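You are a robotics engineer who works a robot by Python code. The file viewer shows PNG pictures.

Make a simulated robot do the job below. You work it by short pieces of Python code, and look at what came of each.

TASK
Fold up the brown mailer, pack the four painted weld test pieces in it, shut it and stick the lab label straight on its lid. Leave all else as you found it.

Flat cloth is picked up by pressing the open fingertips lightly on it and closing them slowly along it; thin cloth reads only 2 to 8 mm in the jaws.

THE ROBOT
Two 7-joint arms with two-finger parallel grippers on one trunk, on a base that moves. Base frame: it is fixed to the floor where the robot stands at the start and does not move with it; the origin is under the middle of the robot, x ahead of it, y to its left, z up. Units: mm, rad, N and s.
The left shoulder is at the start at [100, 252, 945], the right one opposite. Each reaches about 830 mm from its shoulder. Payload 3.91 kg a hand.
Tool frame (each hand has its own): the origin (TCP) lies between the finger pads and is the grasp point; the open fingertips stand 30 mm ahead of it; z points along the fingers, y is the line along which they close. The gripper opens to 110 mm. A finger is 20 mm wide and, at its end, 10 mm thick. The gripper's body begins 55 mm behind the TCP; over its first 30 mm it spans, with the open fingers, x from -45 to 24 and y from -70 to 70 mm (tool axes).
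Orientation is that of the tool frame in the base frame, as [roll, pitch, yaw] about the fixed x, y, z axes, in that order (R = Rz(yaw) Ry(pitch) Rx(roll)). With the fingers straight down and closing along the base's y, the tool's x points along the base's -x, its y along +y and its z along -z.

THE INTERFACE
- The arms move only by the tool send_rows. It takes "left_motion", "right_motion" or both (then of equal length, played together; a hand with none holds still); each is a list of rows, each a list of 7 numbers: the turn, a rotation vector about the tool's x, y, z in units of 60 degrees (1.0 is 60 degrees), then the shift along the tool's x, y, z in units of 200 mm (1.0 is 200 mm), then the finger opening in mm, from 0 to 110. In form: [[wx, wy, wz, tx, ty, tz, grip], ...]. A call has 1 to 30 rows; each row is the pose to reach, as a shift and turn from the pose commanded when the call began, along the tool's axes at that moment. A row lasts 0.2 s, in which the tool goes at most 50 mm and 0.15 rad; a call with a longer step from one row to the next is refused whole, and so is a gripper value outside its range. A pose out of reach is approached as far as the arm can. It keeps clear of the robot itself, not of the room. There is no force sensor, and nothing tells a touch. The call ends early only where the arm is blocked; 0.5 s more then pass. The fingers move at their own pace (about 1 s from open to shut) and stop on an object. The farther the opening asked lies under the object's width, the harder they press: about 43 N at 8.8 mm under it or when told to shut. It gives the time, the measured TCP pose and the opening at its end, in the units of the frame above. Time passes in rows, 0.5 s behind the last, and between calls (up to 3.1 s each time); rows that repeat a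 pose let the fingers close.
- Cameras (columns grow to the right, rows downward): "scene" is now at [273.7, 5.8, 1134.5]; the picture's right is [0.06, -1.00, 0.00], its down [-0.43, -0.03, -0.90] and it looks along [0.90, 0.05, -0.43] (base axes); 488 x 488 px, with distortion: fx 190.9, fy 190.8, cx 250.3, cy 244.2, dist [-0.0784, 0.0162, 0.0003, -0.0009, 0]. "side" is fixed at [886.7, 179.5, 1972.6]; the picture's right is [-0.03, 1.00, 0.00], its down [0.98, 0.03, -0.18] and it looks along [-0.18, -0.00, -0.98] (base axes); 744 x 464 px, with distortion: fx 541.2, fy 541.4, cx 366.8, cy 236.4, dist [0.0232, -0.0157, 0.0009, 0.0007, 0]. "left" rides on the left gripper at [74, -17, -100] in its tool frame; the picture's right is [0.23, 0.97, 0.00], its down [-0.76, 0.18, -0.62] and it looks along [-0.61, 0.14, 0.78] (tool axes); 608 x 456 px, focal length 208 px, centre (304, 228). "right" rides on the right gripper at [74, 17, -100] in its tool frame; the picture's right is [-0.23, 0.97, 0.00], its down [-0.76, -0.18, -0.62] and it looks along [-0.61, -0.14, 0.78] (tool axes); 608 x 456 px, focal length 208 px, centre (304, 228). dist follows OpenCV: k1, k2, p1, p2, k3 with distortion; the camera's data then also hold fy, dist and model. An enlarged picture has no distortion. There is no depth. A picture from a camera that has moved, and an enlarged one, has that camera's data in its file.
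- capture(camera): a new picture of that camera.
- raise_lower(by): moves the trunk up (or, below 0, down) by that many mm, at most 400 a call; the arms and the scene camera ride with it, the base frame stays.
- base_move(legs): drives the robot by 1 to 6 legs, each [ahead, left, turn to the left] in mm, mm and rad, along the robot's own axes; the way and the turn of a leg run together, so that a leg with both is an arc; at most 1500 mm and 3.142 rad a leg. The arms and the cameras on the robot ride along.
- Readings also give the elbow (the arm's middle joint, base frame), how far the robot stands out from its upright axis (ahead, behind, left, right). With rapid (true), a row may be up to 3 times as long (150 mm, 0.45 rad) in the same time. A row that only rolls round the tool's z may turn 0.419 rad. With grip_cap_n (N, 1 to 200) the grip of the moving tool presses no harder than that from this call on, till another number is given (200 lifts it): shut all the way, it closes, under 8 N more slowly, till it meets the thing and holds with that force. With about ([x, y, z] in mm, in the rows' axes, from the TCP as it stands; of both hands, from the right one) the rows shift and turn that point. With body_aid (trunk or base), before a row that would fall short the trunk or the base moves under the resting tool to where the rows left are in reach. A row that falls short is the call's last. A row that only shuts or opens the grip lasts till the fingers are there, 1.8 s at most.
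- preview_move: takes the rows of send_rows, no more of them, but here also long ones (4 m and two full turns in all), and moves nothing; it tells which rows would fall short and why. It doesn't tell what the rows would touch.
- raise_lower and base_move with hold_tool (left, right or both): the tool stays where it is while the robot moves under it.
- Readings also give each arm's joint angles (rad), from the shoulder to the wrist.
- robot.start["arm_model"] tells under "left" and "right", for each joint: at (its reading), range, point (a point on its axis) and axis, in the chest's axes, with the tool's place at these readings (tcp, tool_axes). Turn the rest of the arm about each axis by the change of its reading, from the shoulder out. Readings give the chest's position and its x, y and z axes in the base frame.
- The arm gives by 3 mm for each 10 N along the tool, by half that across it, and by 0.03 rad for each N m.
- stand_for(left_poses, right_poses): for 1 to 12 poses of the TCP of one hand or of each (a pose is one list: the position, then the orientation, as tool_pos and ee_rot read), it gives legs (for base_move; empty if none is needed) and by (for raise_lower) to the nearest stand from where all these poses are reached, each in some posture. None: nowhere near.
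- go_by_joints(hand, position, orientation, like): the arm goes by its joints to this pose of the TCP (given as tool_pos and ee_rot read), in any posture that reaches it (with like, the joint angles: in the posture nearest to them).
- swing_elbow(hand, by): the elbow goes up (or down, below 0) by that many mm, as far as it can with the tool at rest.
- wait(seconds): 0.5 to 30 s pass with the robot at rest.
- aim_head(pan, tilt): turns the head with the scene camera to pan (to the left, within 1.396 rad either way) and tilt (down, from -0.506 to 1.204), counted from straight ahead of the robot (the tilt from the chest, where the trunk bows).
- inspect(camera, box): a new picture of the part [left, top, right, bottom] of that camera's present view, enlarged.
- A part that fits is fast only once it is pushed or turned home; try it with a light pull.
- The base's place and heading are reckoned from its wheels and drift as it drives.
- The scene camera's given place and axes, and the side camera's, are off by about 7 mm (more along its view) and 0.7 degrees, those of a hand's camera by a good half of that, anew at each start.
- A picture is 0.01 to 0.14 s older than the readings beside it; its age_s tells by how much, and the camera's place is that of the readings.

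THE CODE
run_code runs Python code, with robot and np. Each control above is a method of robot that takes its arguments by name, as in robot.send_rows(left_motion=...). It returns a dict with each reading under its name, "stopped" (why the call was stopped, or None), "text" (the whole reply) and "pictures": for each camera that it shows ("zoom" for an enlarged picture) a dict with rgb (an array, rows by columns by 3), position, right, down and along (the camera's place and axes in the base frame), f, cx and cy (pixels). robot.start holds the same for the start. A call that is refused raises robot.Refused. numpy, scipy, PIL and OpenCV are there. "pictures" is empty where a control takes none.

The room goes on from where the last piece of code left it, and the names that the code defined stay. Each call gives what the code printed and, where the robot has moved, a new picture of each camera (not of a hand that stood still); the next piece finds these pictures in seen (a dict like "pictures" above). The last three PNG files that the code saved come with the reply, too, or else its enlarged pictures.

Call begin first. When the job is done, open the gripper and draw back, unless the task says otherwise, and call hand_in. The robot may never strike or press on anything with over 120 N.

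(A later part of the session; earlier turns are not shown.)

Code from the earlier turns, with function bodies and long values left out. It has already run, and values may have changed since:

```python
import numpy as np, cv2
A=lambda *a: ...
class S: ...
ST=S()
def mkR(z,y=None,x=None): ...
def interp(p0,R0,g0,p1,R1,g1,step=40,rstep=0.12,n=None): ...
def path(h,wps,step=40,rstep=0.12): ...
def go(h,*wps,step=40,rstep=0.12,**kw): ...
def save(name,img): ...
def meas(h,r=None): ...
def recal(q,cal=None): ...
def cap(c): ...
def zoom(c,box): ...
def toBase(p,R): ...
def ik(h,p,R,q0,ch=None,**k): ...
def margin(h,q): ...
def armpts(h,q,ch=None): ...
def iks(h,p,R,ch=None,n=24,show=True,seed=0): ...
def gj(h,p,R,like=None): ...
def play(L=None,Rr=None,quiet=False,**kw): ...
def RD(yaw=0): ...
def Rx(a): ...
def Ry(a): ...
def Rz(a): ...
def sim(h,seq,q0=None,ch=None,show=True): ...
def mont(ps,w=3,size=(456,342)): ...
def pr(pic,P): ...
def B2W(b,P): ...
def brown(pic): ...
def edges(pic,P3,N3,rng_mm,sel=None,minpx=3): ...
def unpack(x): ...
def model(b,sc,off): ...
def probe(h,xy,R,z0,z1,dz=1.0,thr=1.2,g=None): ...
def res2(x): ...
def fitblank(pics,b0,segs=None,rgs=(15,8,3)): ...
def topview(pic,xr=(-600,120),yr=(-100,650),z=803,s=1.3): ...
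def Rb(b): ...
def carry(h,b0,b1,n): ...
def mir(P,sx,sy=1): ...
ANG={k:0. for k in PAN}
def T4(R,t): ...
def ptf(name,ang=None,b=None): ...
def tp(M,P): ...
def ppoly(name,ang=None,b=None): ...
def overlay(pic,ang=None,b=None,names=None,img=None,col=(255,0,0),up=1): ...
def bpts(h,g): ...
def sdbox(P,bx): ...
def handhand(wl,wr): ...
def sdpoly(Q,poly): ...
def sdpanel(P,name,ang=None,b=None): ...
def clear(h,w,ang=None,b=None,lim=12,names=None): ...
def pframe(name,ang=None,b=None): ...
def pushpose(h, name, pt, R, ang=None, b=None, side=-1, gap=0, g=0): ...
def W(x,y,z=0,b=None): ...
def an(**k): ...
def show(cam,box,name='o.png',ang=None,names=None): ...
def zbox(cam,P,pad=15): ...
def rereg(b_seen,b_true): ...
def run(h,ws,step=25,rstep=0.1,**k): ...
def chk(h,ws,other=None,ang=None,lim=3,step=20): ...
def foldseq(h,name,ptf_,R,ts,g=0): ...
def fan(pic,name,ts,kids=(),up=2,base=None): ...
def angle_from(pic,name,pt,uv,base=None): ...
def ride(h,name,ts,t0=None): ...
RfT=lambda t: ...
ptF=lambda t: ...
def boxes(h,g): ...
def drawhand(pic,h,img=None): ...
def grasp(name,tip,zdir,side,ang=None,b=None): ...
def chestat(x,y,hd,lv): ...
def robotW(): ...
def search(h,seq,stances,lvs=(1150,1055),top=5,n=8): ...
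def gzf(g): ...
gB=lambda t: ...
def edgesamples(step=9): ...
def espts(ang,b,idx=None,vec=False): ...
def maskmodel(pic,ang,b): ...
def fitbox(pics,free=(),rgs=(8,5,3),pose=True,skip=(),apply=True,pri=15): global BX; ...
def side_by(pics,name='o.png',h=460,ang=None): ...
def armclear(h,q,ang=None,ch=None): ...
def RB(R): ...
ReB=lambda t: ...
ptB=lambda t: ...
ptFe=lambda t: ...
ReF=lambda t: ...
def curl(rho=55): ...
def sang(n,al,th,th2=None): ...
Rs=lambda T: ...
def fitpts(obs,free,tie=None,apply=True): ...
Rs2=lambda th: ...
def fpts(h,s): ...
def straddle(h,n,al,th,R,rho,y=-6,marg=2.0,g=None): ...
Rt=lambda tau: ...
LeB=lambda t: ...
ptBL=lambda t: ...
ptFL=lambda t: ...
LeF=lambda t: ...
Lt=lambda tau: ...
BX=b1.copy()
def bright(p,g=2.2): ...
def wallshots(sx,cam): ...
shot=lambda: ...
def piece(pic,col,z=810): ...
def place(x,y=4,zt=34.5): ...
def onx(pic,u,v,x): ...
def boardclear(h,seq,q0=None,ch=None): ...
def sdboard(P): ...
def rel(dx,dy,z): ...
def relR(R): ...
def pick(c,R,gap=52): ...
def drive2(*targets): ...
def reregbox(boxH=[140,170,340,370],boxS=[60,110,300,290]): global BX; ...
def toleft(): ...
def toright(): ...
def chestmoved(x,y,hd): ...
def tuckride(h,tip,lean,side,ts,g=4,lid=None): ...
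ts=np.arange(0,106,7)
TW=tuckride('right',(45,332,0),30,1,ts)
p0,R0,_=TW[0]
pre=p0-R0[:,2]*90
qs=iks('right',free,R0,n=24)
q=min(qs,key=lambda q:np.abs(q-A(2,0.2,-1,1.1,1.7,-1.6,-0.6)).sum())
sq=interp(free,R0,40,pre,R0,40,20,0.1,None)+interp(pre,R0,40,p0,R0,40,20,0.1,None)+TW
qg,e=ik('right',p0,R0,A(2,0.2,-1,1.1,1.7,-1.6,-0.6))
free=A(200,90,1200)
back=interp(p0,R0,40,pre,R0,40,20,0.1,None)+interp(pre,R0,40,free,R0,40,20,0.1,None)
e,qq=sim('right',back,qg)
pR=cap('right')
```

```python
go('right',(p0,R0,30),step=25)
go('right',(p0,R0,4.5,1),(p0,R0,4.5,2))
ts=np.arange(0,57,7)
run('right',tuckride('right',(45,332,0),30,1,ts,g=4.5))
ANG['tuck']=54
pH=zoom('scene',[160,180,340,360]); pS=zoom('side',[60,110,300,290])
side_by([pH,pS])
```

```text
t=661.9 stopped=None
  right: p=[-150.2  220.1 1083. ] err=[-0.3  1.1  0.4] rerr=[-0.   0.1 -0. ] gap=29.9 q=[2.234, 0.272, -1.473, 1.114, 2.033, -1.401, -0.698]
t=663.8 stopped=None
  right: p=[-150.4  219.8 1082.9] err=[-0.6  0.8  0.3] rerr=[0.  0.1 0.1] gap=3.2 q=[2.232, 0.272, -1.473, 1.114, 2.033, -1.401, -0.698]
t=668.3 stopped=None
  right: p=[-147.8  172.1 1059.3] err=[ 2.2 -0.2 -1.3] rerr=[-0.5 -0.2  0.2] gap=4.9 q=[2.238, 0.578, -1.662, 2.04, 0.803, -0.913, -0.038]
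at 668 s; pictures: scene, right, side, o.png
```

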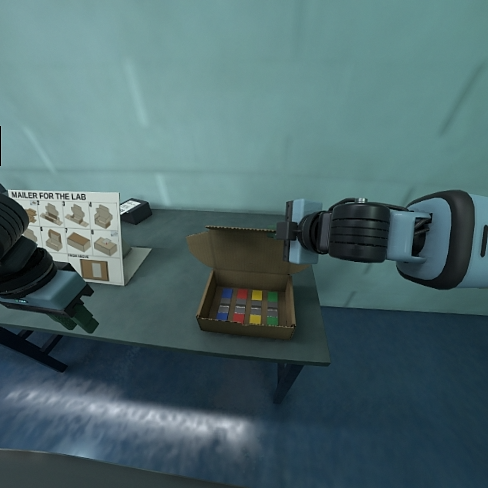

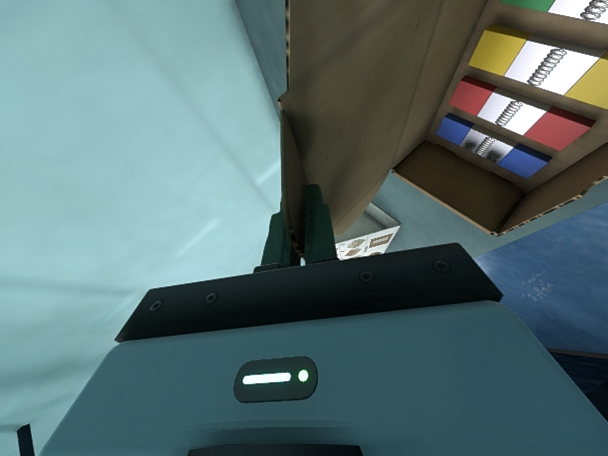

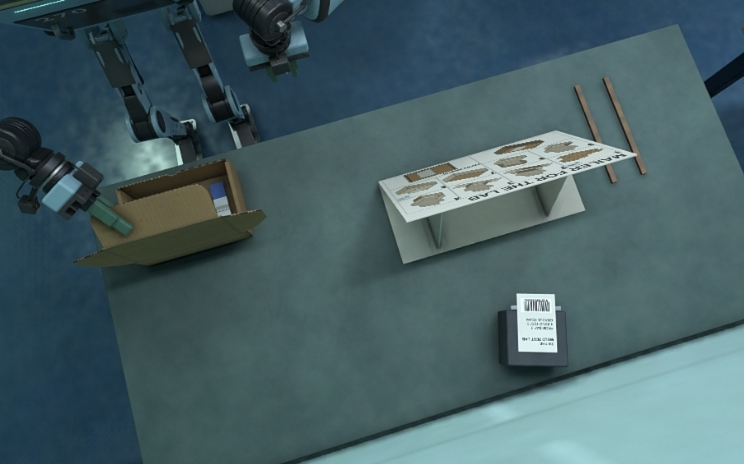

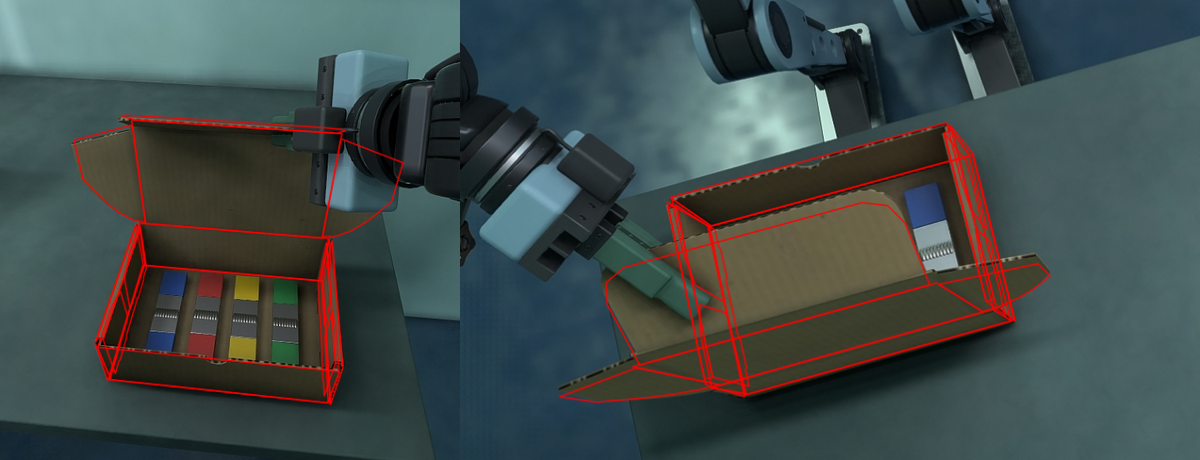

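```python
ws=tuckride('right',(45,332,0),30,1,np.arange(56,113,7),g=4.5)
sim('right',ws)
run('right',ws)
a=ANG.copy(); ANG['tuck']=107
pS=zoom('side',[60,110,300,290]); pH=zoom('scene',[160,180,340,360]); 
fitbox([pS,pH],('lid','tuck'),pose=False,apply=False)
side_by([pH,pS])
```

```text
right worst err 0.0 min margins [0.76, 0.98, 0.94, 0.34, 1.99, 0.96, 2.87] end q [1.6, 0.58, -1.59, 2.02, -0.88, -0.97, 0.13]
t=672.1 stopped=None
  right: p=[-147.3  164.  1010.8] err=[ 2.8 -0.4  1.2] rerr=[ 0.3 -0.1  0.2] gap=4.0 q=[1.772, 0.565, -1.789, 2.023, -0.857, -1.084, 0.251]
box [-210.3  128.4   -0.3] {'lid': (4.2, 0.1), 'tuck': (106.9, 0.9)} n [167, 149] med 0.89
at 672 s; pictures: scene, right, side, o.png
```

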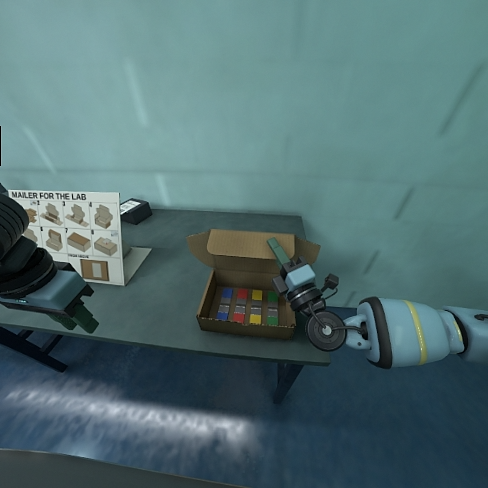

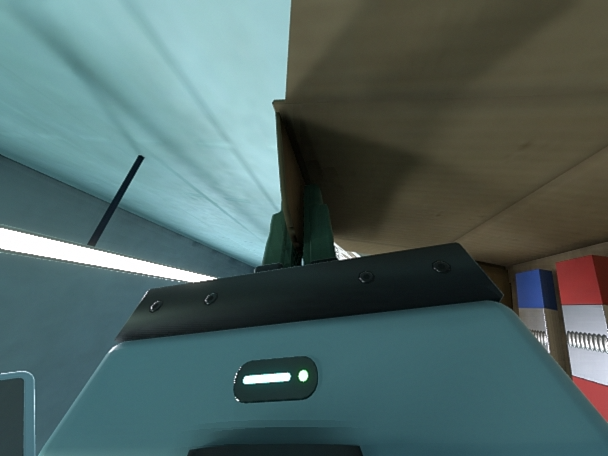

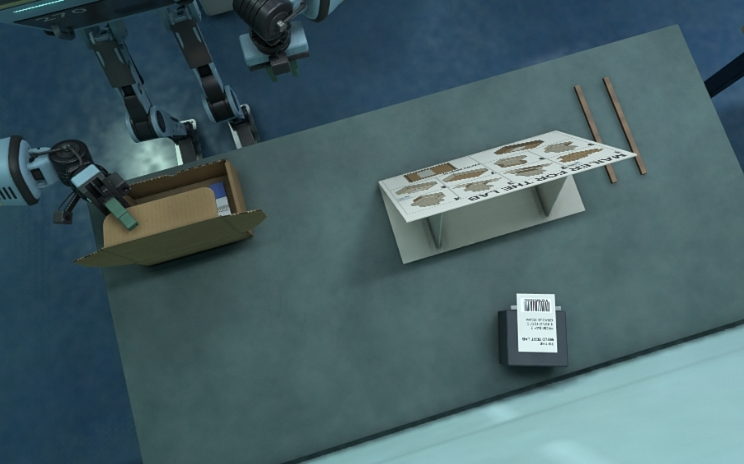

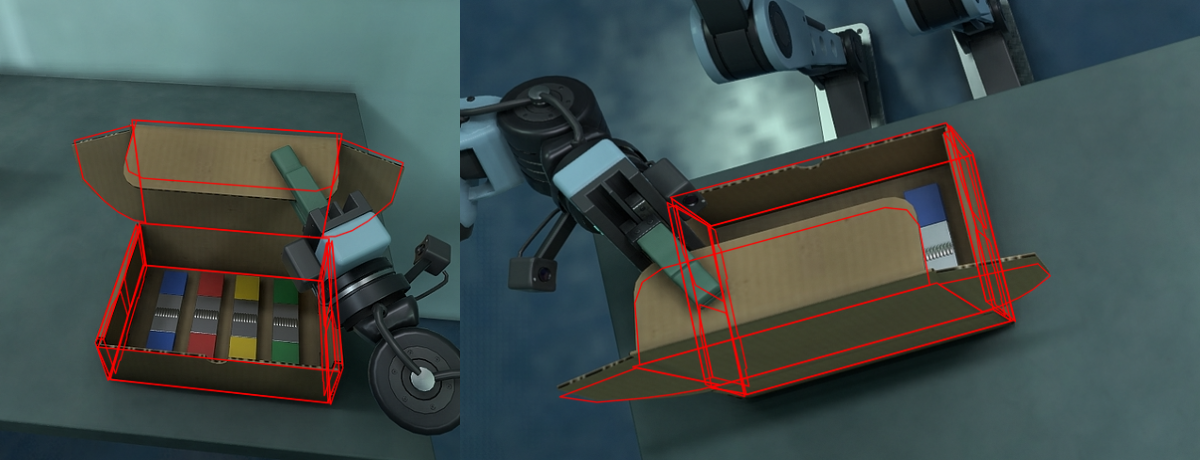

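```python
ws=tuckride('right',(45,332,0),30,1,np.arange(105,69,-7),g=4.5)
run('right',ws)
p,R=ST.cmd['right']
go('right',(p,R,26,1),(p-R[:,2]*70,R,26),(p-R[:,2]*70+A(170,0,0),R,26))
ANG['tuck']=69
pS=zoom('side',[60,110,300,290]); pH=zoom('scene',[160,180,340,360]); 
fitbox([pS,pH],('lid','tuck'),pose=True)
side_by([pH,pS])
```

```text
t=675.5 stopped=None
  right: p=[-149.5  165.6 1049.2] err=[ 0.6 -0.   0.2] rerr=[ 0.1 -0.2  0.2] gap=3.8 q=[2.121, 0.592, -1.681, 2.143, 0.356, -0.988, 0.08]
t=677.8 stopped=None
  right: p=[  55.9  110.2 1075. ] err=[1.3 0.6 2.6] rerr=[ 0.1 -0.2  0.2] gap=25.6 q=[2.246, 1.34, -1.74, 2.417, 0.656, -0.59, -0.316]
box [-210.3  130.7   -0.2] {'lid': (2.2, 0.1), 'tuck': (67.3, 1.5)} n [176, 211] med 0.42
at 678 s; pictures: scene, right, side, o.png
```

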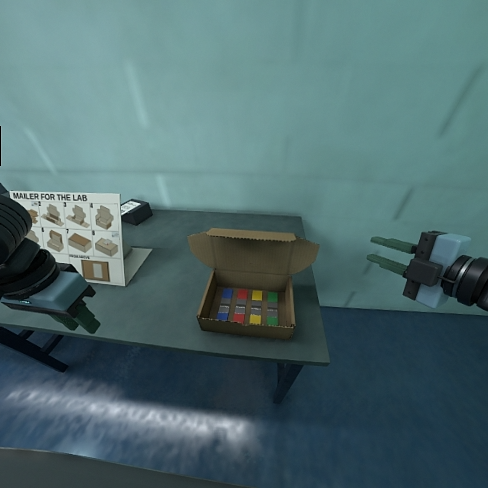

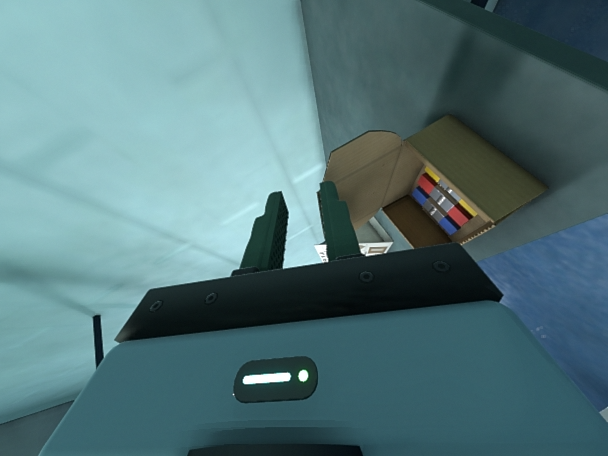

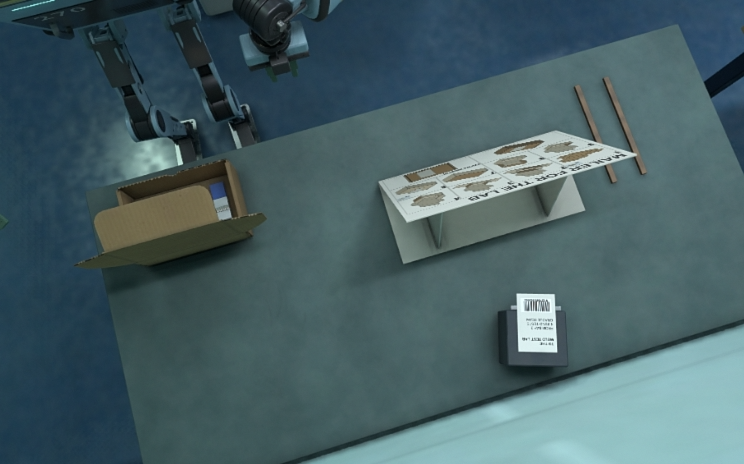

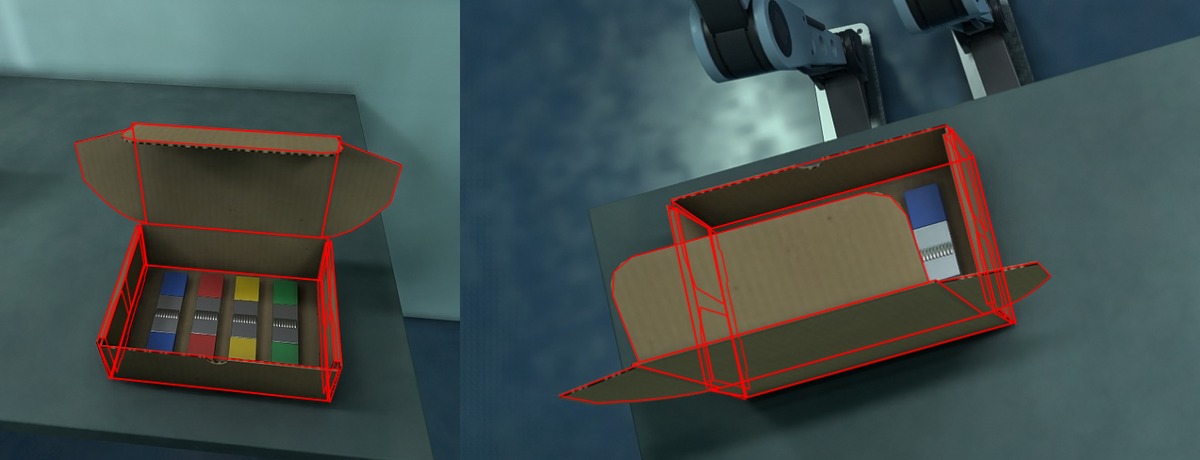

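```python
def Rdust(sx,t,tilt=8):
    b=np.radians(np.interp(t,[0,45,140],[0,2,20])); c=np.cos(np.radians(tilt))
    return RB(mkR([-sx*np.cos(b)*c,np.sin(b)*c,-np.sin(np.radians(tilt))],y=[0,0,-1]))
def dustseq(h,sx,ts,Rf=None,pt=(163,226)):
    nm='dR' if sx>0 else 'dL'; Rf=Rf or (lambda t:Rdust(sx,t))
    return foldseq(h,nm,(sx*pt[0],pt[1],0),Rf,ts)
ts=np.arange(0,146,9)
DW=dustseq('right',1,ts)
p1,R1,_=DW[0]
app=[(A(110,160,1020),R1,0),(p1+A(60,18,0),R1,0),(p1+A(0,15,0),R1,0)]
chk('right',app,lim=6)
sim('right',path('right',app+DW,20))
for t,w in zip(ts,DW): print(t,w[0].round(),clear('right',w,an(dR=t),lim=8))
```

```text
right worst err 0.0 min margins [0.7, 0.75, 0.69, 0.16, 0.21, 0.44, 0.03] end q [1.31, 0.35, -0.36, 1.07, 1.92, -1.49, -2.89]
  near: {} hands: (469.3, 'body', 'tip-1')
right worst err 0.0 min margins [0.7, 0.75, 0.69, 0.16, 0.21, 0.44, 0.03] end q [0.95, 0.35, -0.41, 1.81, 1.46, -0.92, -2.35]
0 [-17. 224. 955.] [(-0.0, 'tipb-1', 'dR')]
9 [-16. 214. 955.] [(0.0, 'tipb-1', 'dR')]
18 [-17. 203. 955.] [(0.0, 'tip-1', 'dR')]
27 [-20. 194. 955.] [(0.0, 'tip-1', 'dR')]
36 [-23. 186. 956.] [(0.0, 'tip-1', 'dR')]
45 [-28. 178. 956.] [(-0.0, 'tip-1', 'dR')]
54 [-35. 170. 956.] [(0.0, 'tip-1', 'dR')]
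63 [-42. 163. 956.] [(0.0, 'tip-1', 'dR')]
72 [-51. 158. 956.] [(0.0, 'tip-1', 'dR')]
81 [-60. 154. 956.] [(-0.0, 'tip-1', 'dR')]
90 [-69. 152. 956.] [(0.0, 'tip-1', 'dR')]
99 [-79. 151. 956.] [(0.0, 'tip-1', 'dR')]
108 [-88. 152. 956.] [(-0.0, 'tip-1', 'dR')]
117 [-96. 154. 956.] [(-0.0, 'tip-1', 'dR')]
126 [-103.  156.  956.] [(-0.0, 'tip-1', 'dR')]
135 [-110.  160.  956.] [(-0.0, 'tip-1', 'dR')]
144 [-116.  165.  956.] [(-0.0, 'tip-1', 'dR')]
at 678 s; pictures: none, as the robot has not moved
```

```python
def Rdust(sx,t,tilt=8):
    b=np.radians(np.interp(t,[0,45,140],[0,2,20])); c=np.cos(np.radians(tilt))
    return RB(mkR([-sx*np.cos(b)*c,np.sin(b)*c,-np.sin(np.radians(tilt))],x=[0,0,1]))
DW=dustseq('right',1,ts)
p1,R1,_=DW[0]
p,R=ST.cmd['right']
for Rm in (mkR([-0.9,0.4,-0.15],y=[0,0,-1]),mkR([-0.9,0.4,-0.15],y=[0,0,1]),mkR([-0.9,0.4,-0.15],x=[0,0,-1])):
    app=[(A(90,170,1060),Rm,0),(A(80,200,1020),R1,0),(p1+A(60,18,0),R1,0),(p1+A(0,15,0),R1,0)]
    chk('right',app,lim=6)
    sim('right',path('right',app+DW,20))
print(R.round(2),R1.round(2))
```

```text
right worst err 446.2 min margins [0.72, 0.56, 0.75, 0.17, 0.29, 0.05, 0.0] end q [1.28, 0.16, 0.01, 1.07, 1.57, -1.7, -3.0]
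  near: {} hands: (468.7, 'body', 'tip-1')
right worst err 446.2 min margins [0.72, 0.55, 0.75, 0.17, 0.29, 0.05, 0.0] end q [1.02, 0.49, -0.58, 1.82, 1.57, -0.76, -3.0]
right worst err 0.0 min margins [0.76, 0.86, 0.88, 0.11, 0.35, 0.53, 1.19] end q [1.37, 0.46, -0.59, 1.07, 2.13, -1.37, 1.76]
  near: {} hands: (468.7, 'body', 'tip-1')
right worst err 0.0 min margins [0.76, 0.86, 0.88, 0.11, 0.35, 0.53, 0.63] end q [1.05, 0.52, -0.63, 1.81, 1.61, -0.71, 2.38]
right worst err 0.0 min margins [0.76, 0.86, 0.86, 0.14, 0.24, 0.53, 1.18] end q [1.37, 0.45, -0.59, 1.07, 2.13, -1.37, 1.76]
  near: {} hands: (468.7, 'body', 'tip-1')
right worst err 0.0 min margins [0.76, 0.86, 0.86, 0.14, 0.24, 0.53, 0.63] end q [1.05, 0.52, -0.63, 1.81, 1.61, -0.71, 2.38]
[[ 0.9 -0.  -0.5]
 [ 0.5 -0.4  0.8]
 [-0.2 -0.9 -0.3]] [[-0.1  0.  -1. ]
 [ 0.   1.   0. ]
 [ 1.   0.  -0.1]]
at 678 s; pictures: none, as the robot has not moved
```

```python
def Rdust(sx,t,tilt=8):
    b=np.radians(np.interp(t,[0,45,140],[0,2,20])); c=np.cos(np.radians(tilt))
    return RB(mkR([-sx*np.cos(b)*c,np.sin(b)*c,-np.sin(np.radians(tilt))],x=[0,-1,0]))
DW=dustseq('right',1,ts)
p1,R1,_=DW[0]
app=[(A(80,190,1060),mkR([-0.9,0.4,-0.15],x=[0,0,-1]),0),(A(80,220,1020),R1,0),(p1+A(60,18,0),R1,0),(p1+A(0,15,0),R1,0)]
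chk('right',app,lim=6)
e,_=sim('right',path('right',app+DW,20))
assert e<1
run('right',app,step=35)
run('right',DW[:11],step=12)
ANG['dR']=88
pS=zoom('side',[60,110,300,290]); pH=zoom('scene',[160,180,340,360]); 
fitbox([pS,pH],('lid','tuck','dR'),pose=True,apply=False)
side_by([pH,pS])
```

```text
right worst err 0.0 min margins [0.76, 0.86, 0.86, 0.14, 0.3, 0.54, 1.76] end q [1.37, 0.46, -0.6, 1.07, 2.14, -1.37, 0.19]
  near: {} hands: (469.3, 'body', 'tip1')
right worst err 0.0 min margins [0.76, 0.86, 0.86, 0.14, 0.3, 0.54, 1.76] end q [1.02, 0.47, -0.57, 1.81, 1.57, -0.77, 0.76]
t=685.8 stopped=None
  right: p=[-16.3 238.9 952. ] err=[ 0.9 -0.3 -2.8] rerr=[-0.  -0.1  0.1] gap=0.0 q=[1.496, 0.567, -0.918, 1.072, 2.419, -1.25, 0.086]
t=688.6 stopped=None
  right: p=[-66.5 152.6 954.7] err=[ 3.   0.7 -1.5] rerr=[-0.1 -0.2  0.2] gap=0.0 q=[1.293, 0.791, -0.944, 1.738, 2.278, -0.688, 0.328]
box [-210.2  130.5   -0.1] {'lid': (15.3, 0.5), 'tuck': (66.0, 2.2), 'dR': (86.9, 0.7)} n [95, 126] med 0.50
at 689 s; pictures: scene, right, side, o.png
```

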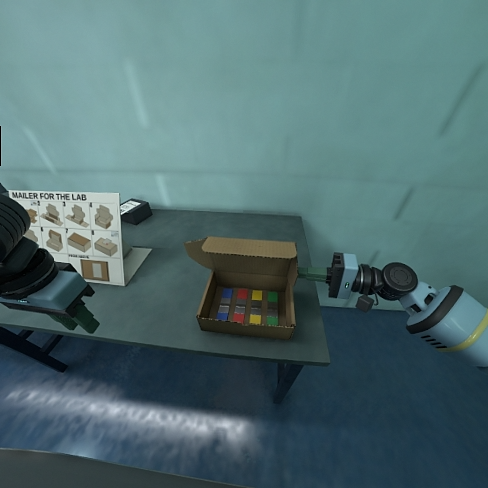

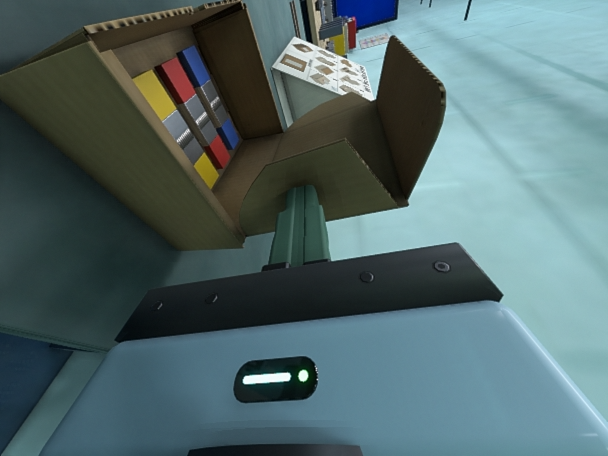

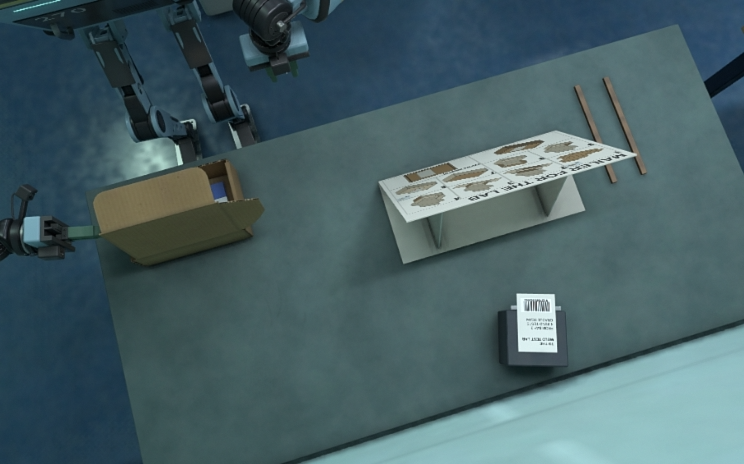

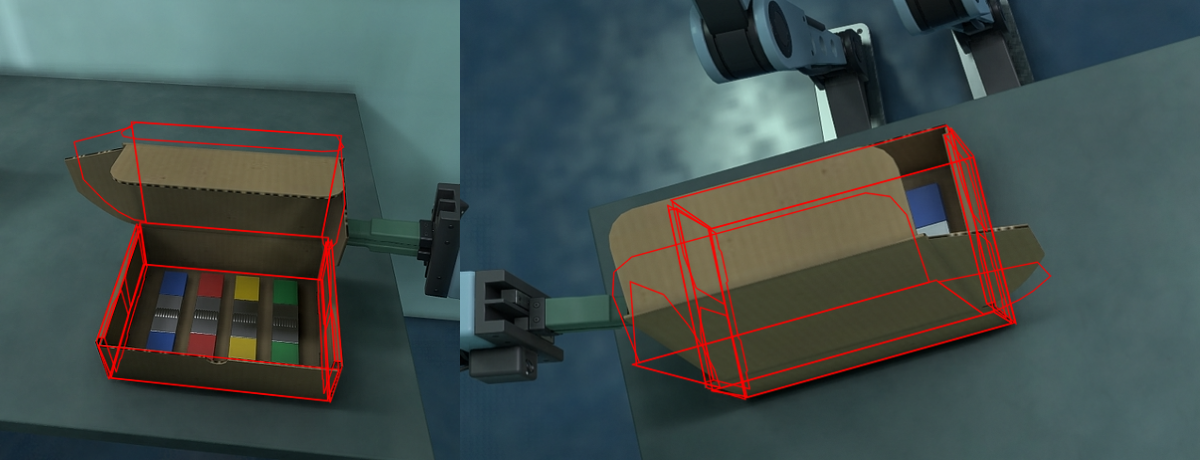

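```python
ANG['lid']=15.3; ANG['dR']=87
pR=cap('right')
fitbox([pS,pH,pR],('lid','tuck','dR'),pose=False)
def incoords(nm,P):
    M=ptf(nm); return (A(P)-M[:3,3])@M[:3,:3]
p,R=meas('right'); tipc=incoords('dR',p+30*R[:,2]); print(tipc)
side_by([pR,pS])
ws=[]
for t in np.arange(92,126,6):
    a=an(dR=t,lid=np.interp(t,[88,135],[ANG['lid'],8])); Rr=Rdust(1,t)
    ws.append((pushpose('right','dR',(tipc[0],tipc[1],0),Rr,a),Rr,0)); print(t,ws[-1][0].round(1),clear('right',ws[-1],a,lim=8))
```

```text
box [-210.3  130.7   -0.2] {'lid': (15.4, 0.1), 'tuck': (67.4, 0.4), 'dR': (86.3, 0.4)} n [147, 190, 163] med 0.71
[145.1 235.1  -4.6]
92 [-70.9 152.6 955.1] [(-0.0, 'tip1', 'dR')]
98 [-75.4 153.2 955.9] [(0.0, 'tip1', 'dR')]
104 [-79.7 154.3 956.9] [(-0.0, 'tip1', 'dR')]
110 [-83.  155.6 957.8] [(0.0, 'tip1', 'dR')]
116 [-86.4 157.1 958.7] [(-0.0, 'tip1', 'dR')]
122 [-89.8 159.  959.6] [(-0.0, 'tip1', 'dR')]
at 689 s; pictures: o.png
```

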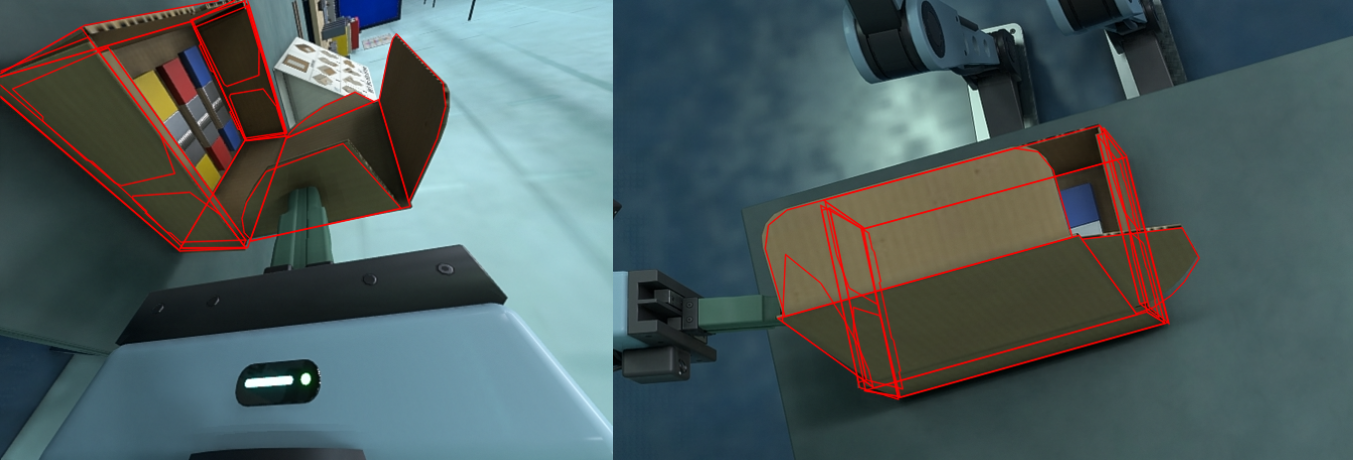

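```python
def dustarc(h,sx,ts,pt,lid=None):
    nm='dR' if sx>0 else 'dL'; ws=[]
    for t in ts:
        a=an(**{nm:t}); 
        if lid is not None: a['lid']=lid
        Rr=RD_[h](sx,t); ws.append((pushpose(h,nm,(pt[0],pt[1],0),Rr,a),Rr,0))
    return ws
RD_={'right':Rdust,'left':Rdust}
run('right',dustarc('right',1,np.arange(92,123,6),tipc),step=12)
ANG['dR']=120
def look3(free,hs=('right',),pose=False,rgs=(12,8,5,3)):
    pS=zoom('side',[60,110,300,290]); pH=zoom('scene',[160,180,340,360]); ps=[cap(h) for h in hs]
    fitbox([pS,pH,*ps],free,rgs=rgs,pose=pose); side_by([*ps,pH]); return pS,pH,ps
_=look3(('lid','tuck','dR'))
```

```text
t=690.1 stopped=None
  right: p=[-85.1 152.2 953.7] err=[ 4.3  0.4 -1.4] rerr=[ 0.  -0.2 -0.1] gap=0.0 q=[1.328, 0.805, -1.045, 1.827, 2.175, -0.466, 0.436]
box [-210.3  130.7   -0.2] {'lid': (15.1, 0.1), 'tuck': (64.7, 0.3), 'dR': (120.0, 15.0)} n [145, 196, 104] med 0.63
at 690 s; pictures: scene, right, side, o.png
```

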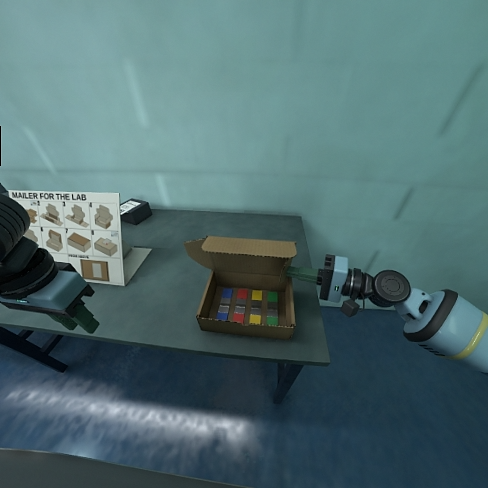

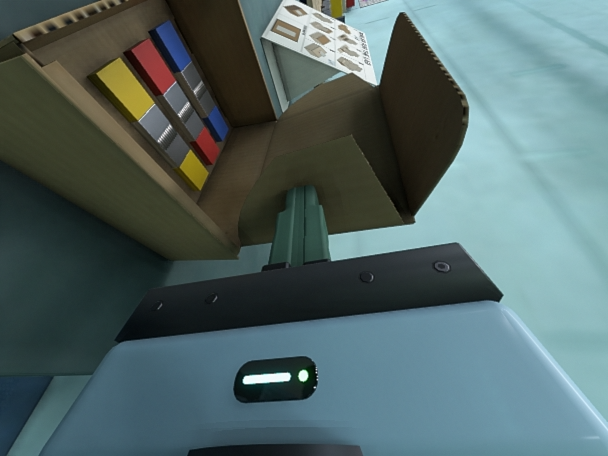

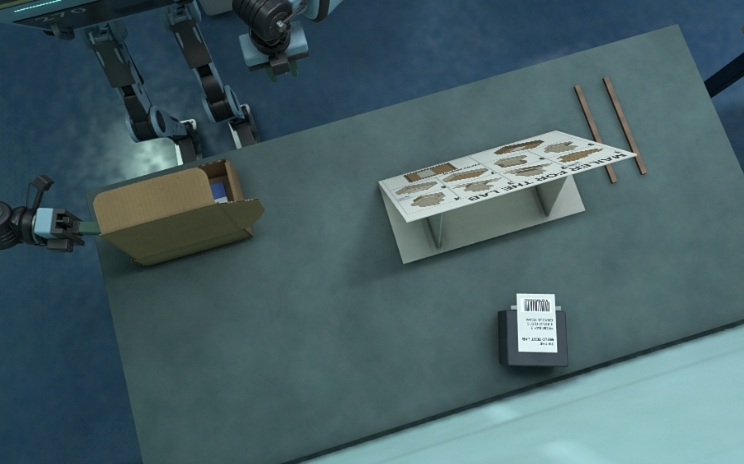

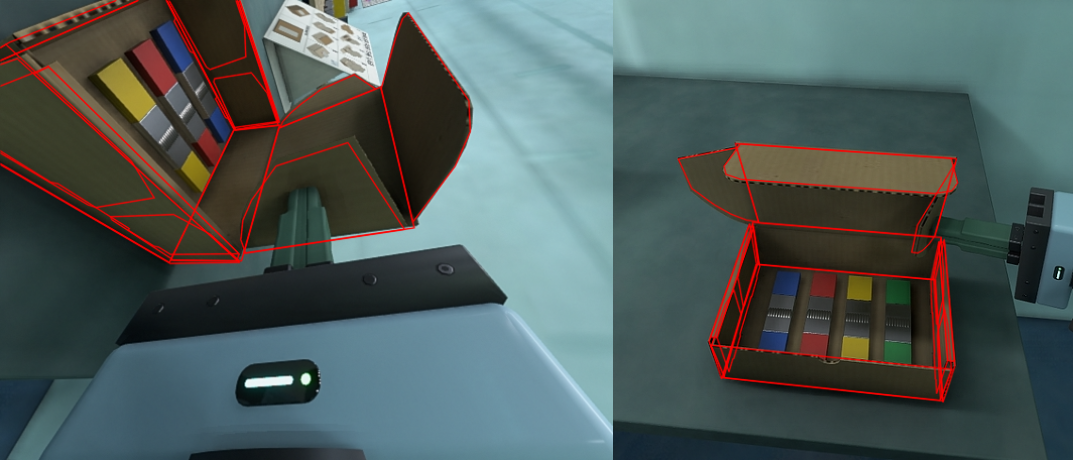

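```python
pR=cap('right'); pH=zoom('scene',[250,230,330,310])
a=fan(pR,'dR',[106,112,118,124],up=2)[:620,:1000]; b=fan(pH,'dR',[106,112,118,124],up=2)
save('o.png',a); save('o2.png',b); save('m.png',overlay(pR,up=2)[:620,:1000])
```

```text
at 690 s; pictures: o.png, o2.png, m.png
```

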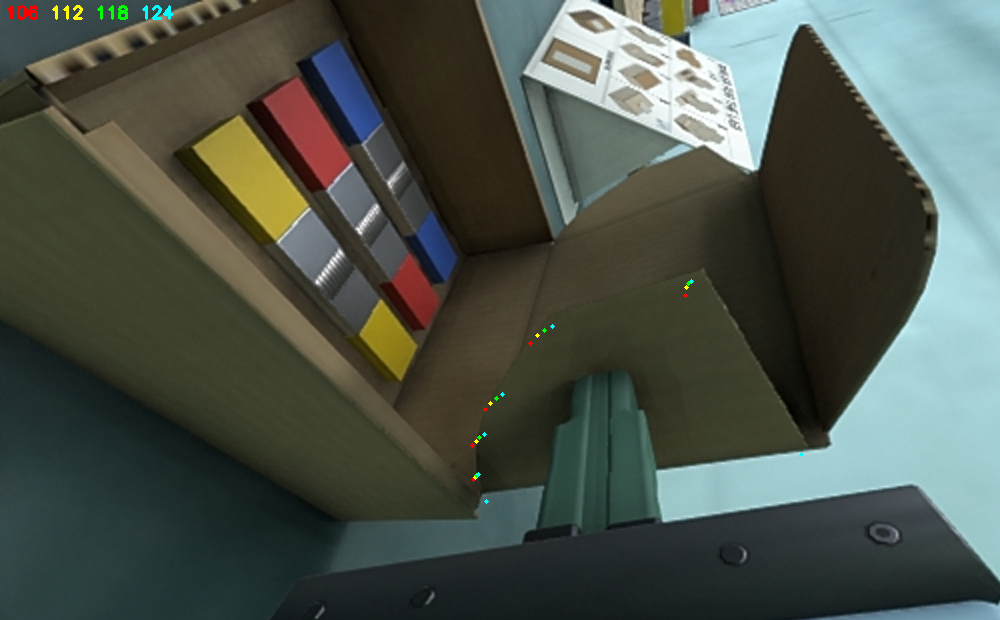

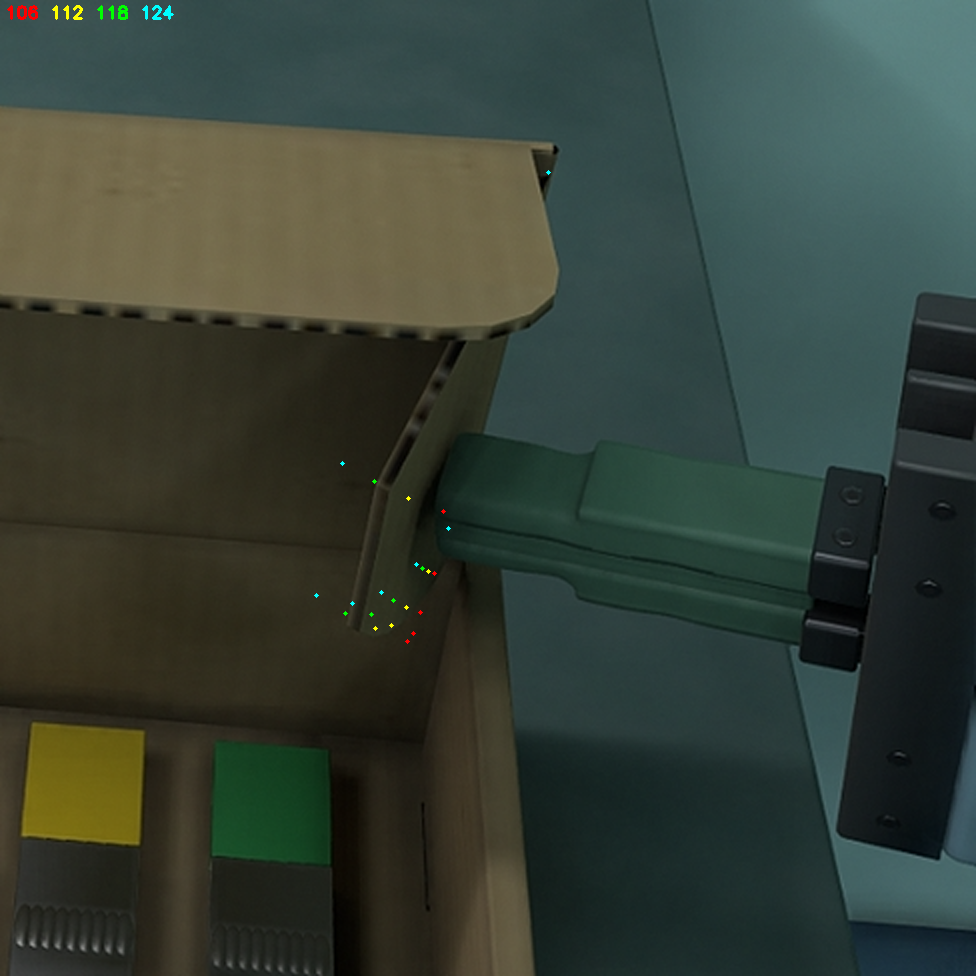

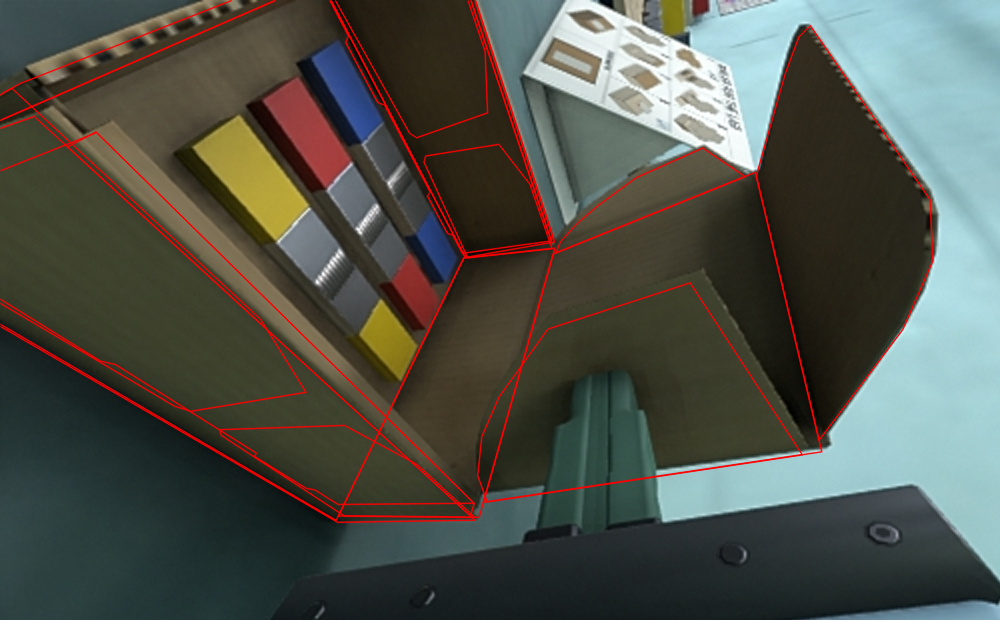

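```python
run('right',dustarc('right',1,[127,132,137],tipc),step=12)
pH=zoom('scene',[250,230,330,310])
save('o2.png',fan(pH,'dR',[122,128,134,140],up=2))
```

```text
t=691.3 stopped=None
  right: p=[-95.1 155.8 954.1] err=[ 2.2  1.  -2.1] rerr=[ 0.2 -0.1  0.2] gap=0.0 q=[1.361, 0.803, -1.1, 1.852, 2.108, -0.375, 0.504]
at 691 s; pictures: scene, right, side, o2.png
```

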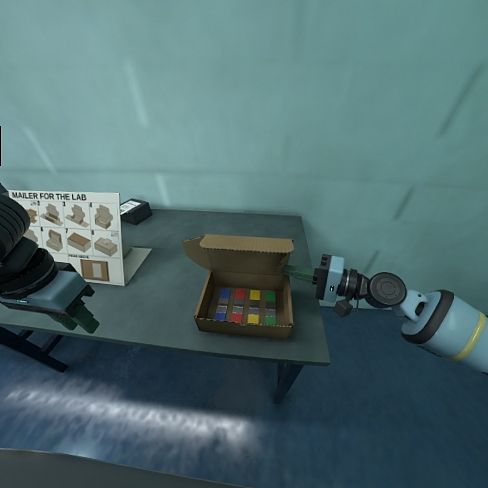

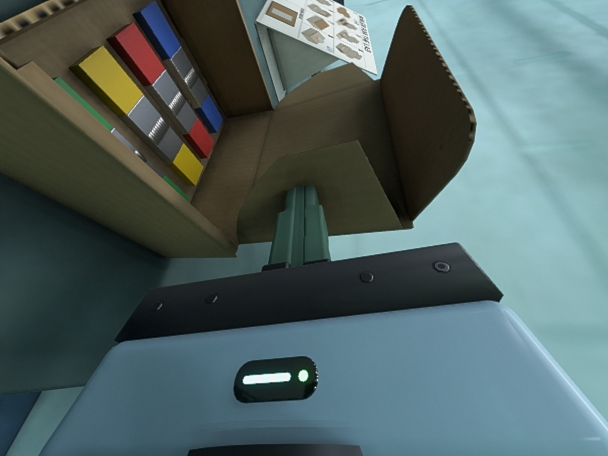

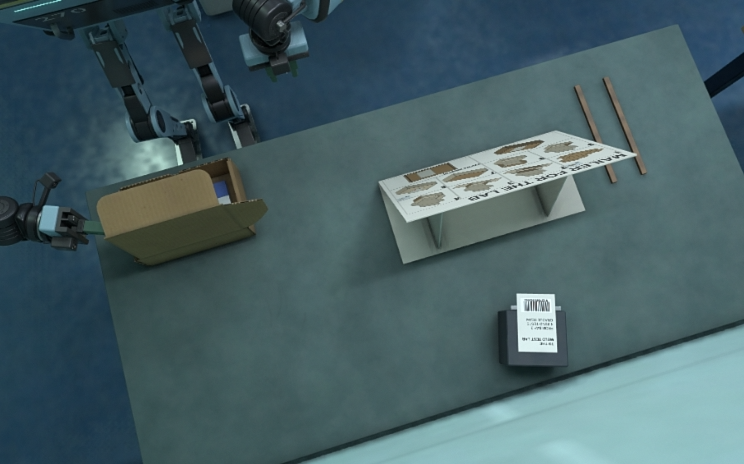

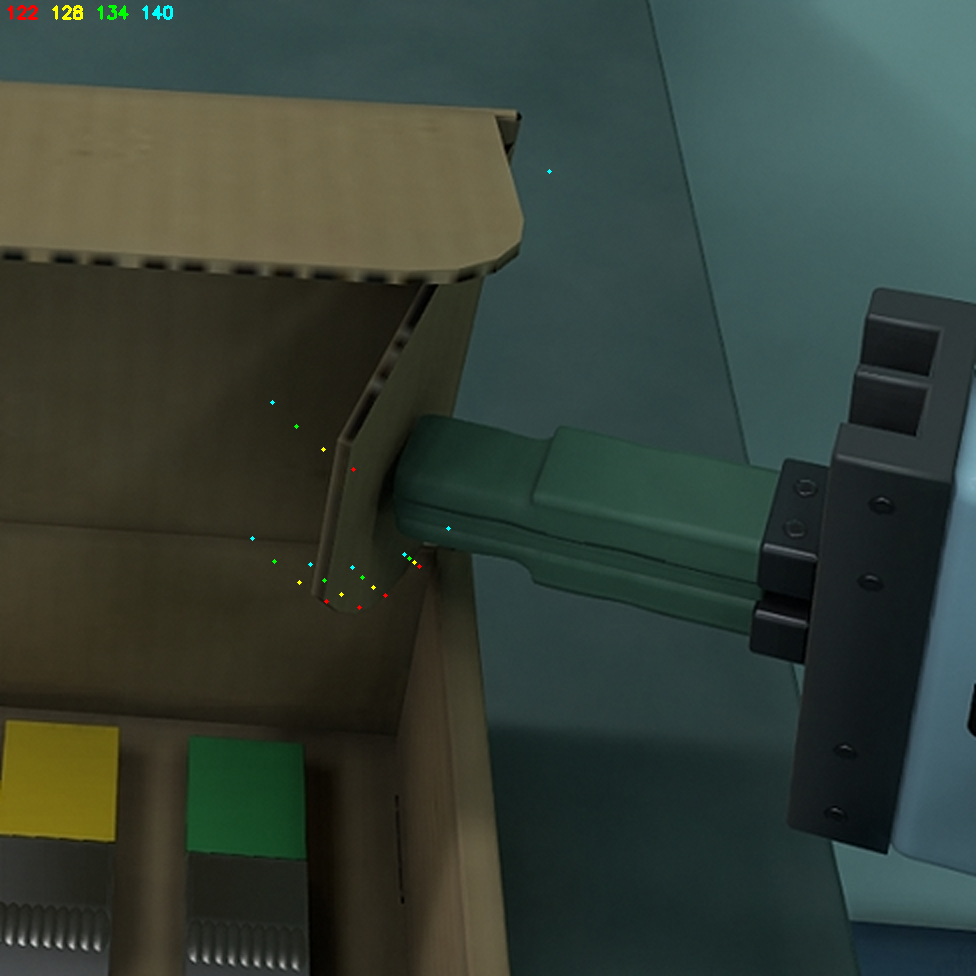

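```python
p,R=ST.cmd['right']
go('right',(p+A(25,-8,0),R,0),(p+A(75,-8,0),Rdust(1,90),0),step=15)
ANG['dR']=77; ANG['lid']=11; BX[0]-=7
_=look3(('lid','tuck','dR'),pose=True,rgs=(15,8,5,3))
pH=zoom('scene',[250,230,330,310])
save('o2.png',fan(pH,'dR',[70,76,82,88],up=2))
```

```text
t=692.8 stopped=None
  right: p=[-21.2 148.6 954.8] err=[ 1.2  1.9 -1.4] rerr=[ 0.3 -0.3 -0.1] gap=0.0 q=[1.229, 0.871, -0.859, 1.737, 2.349, -0.77, 0.257]
box [-216.6  130.2    0.9] {'lid': (8.8, 0.1), 'tuck': (67.3, 0.3), 'dR': (81.0, 0.4)} n [137, 195, 157] med 0.68
at 693 s; pictures: scene, right, side, o.png, o2.png
```

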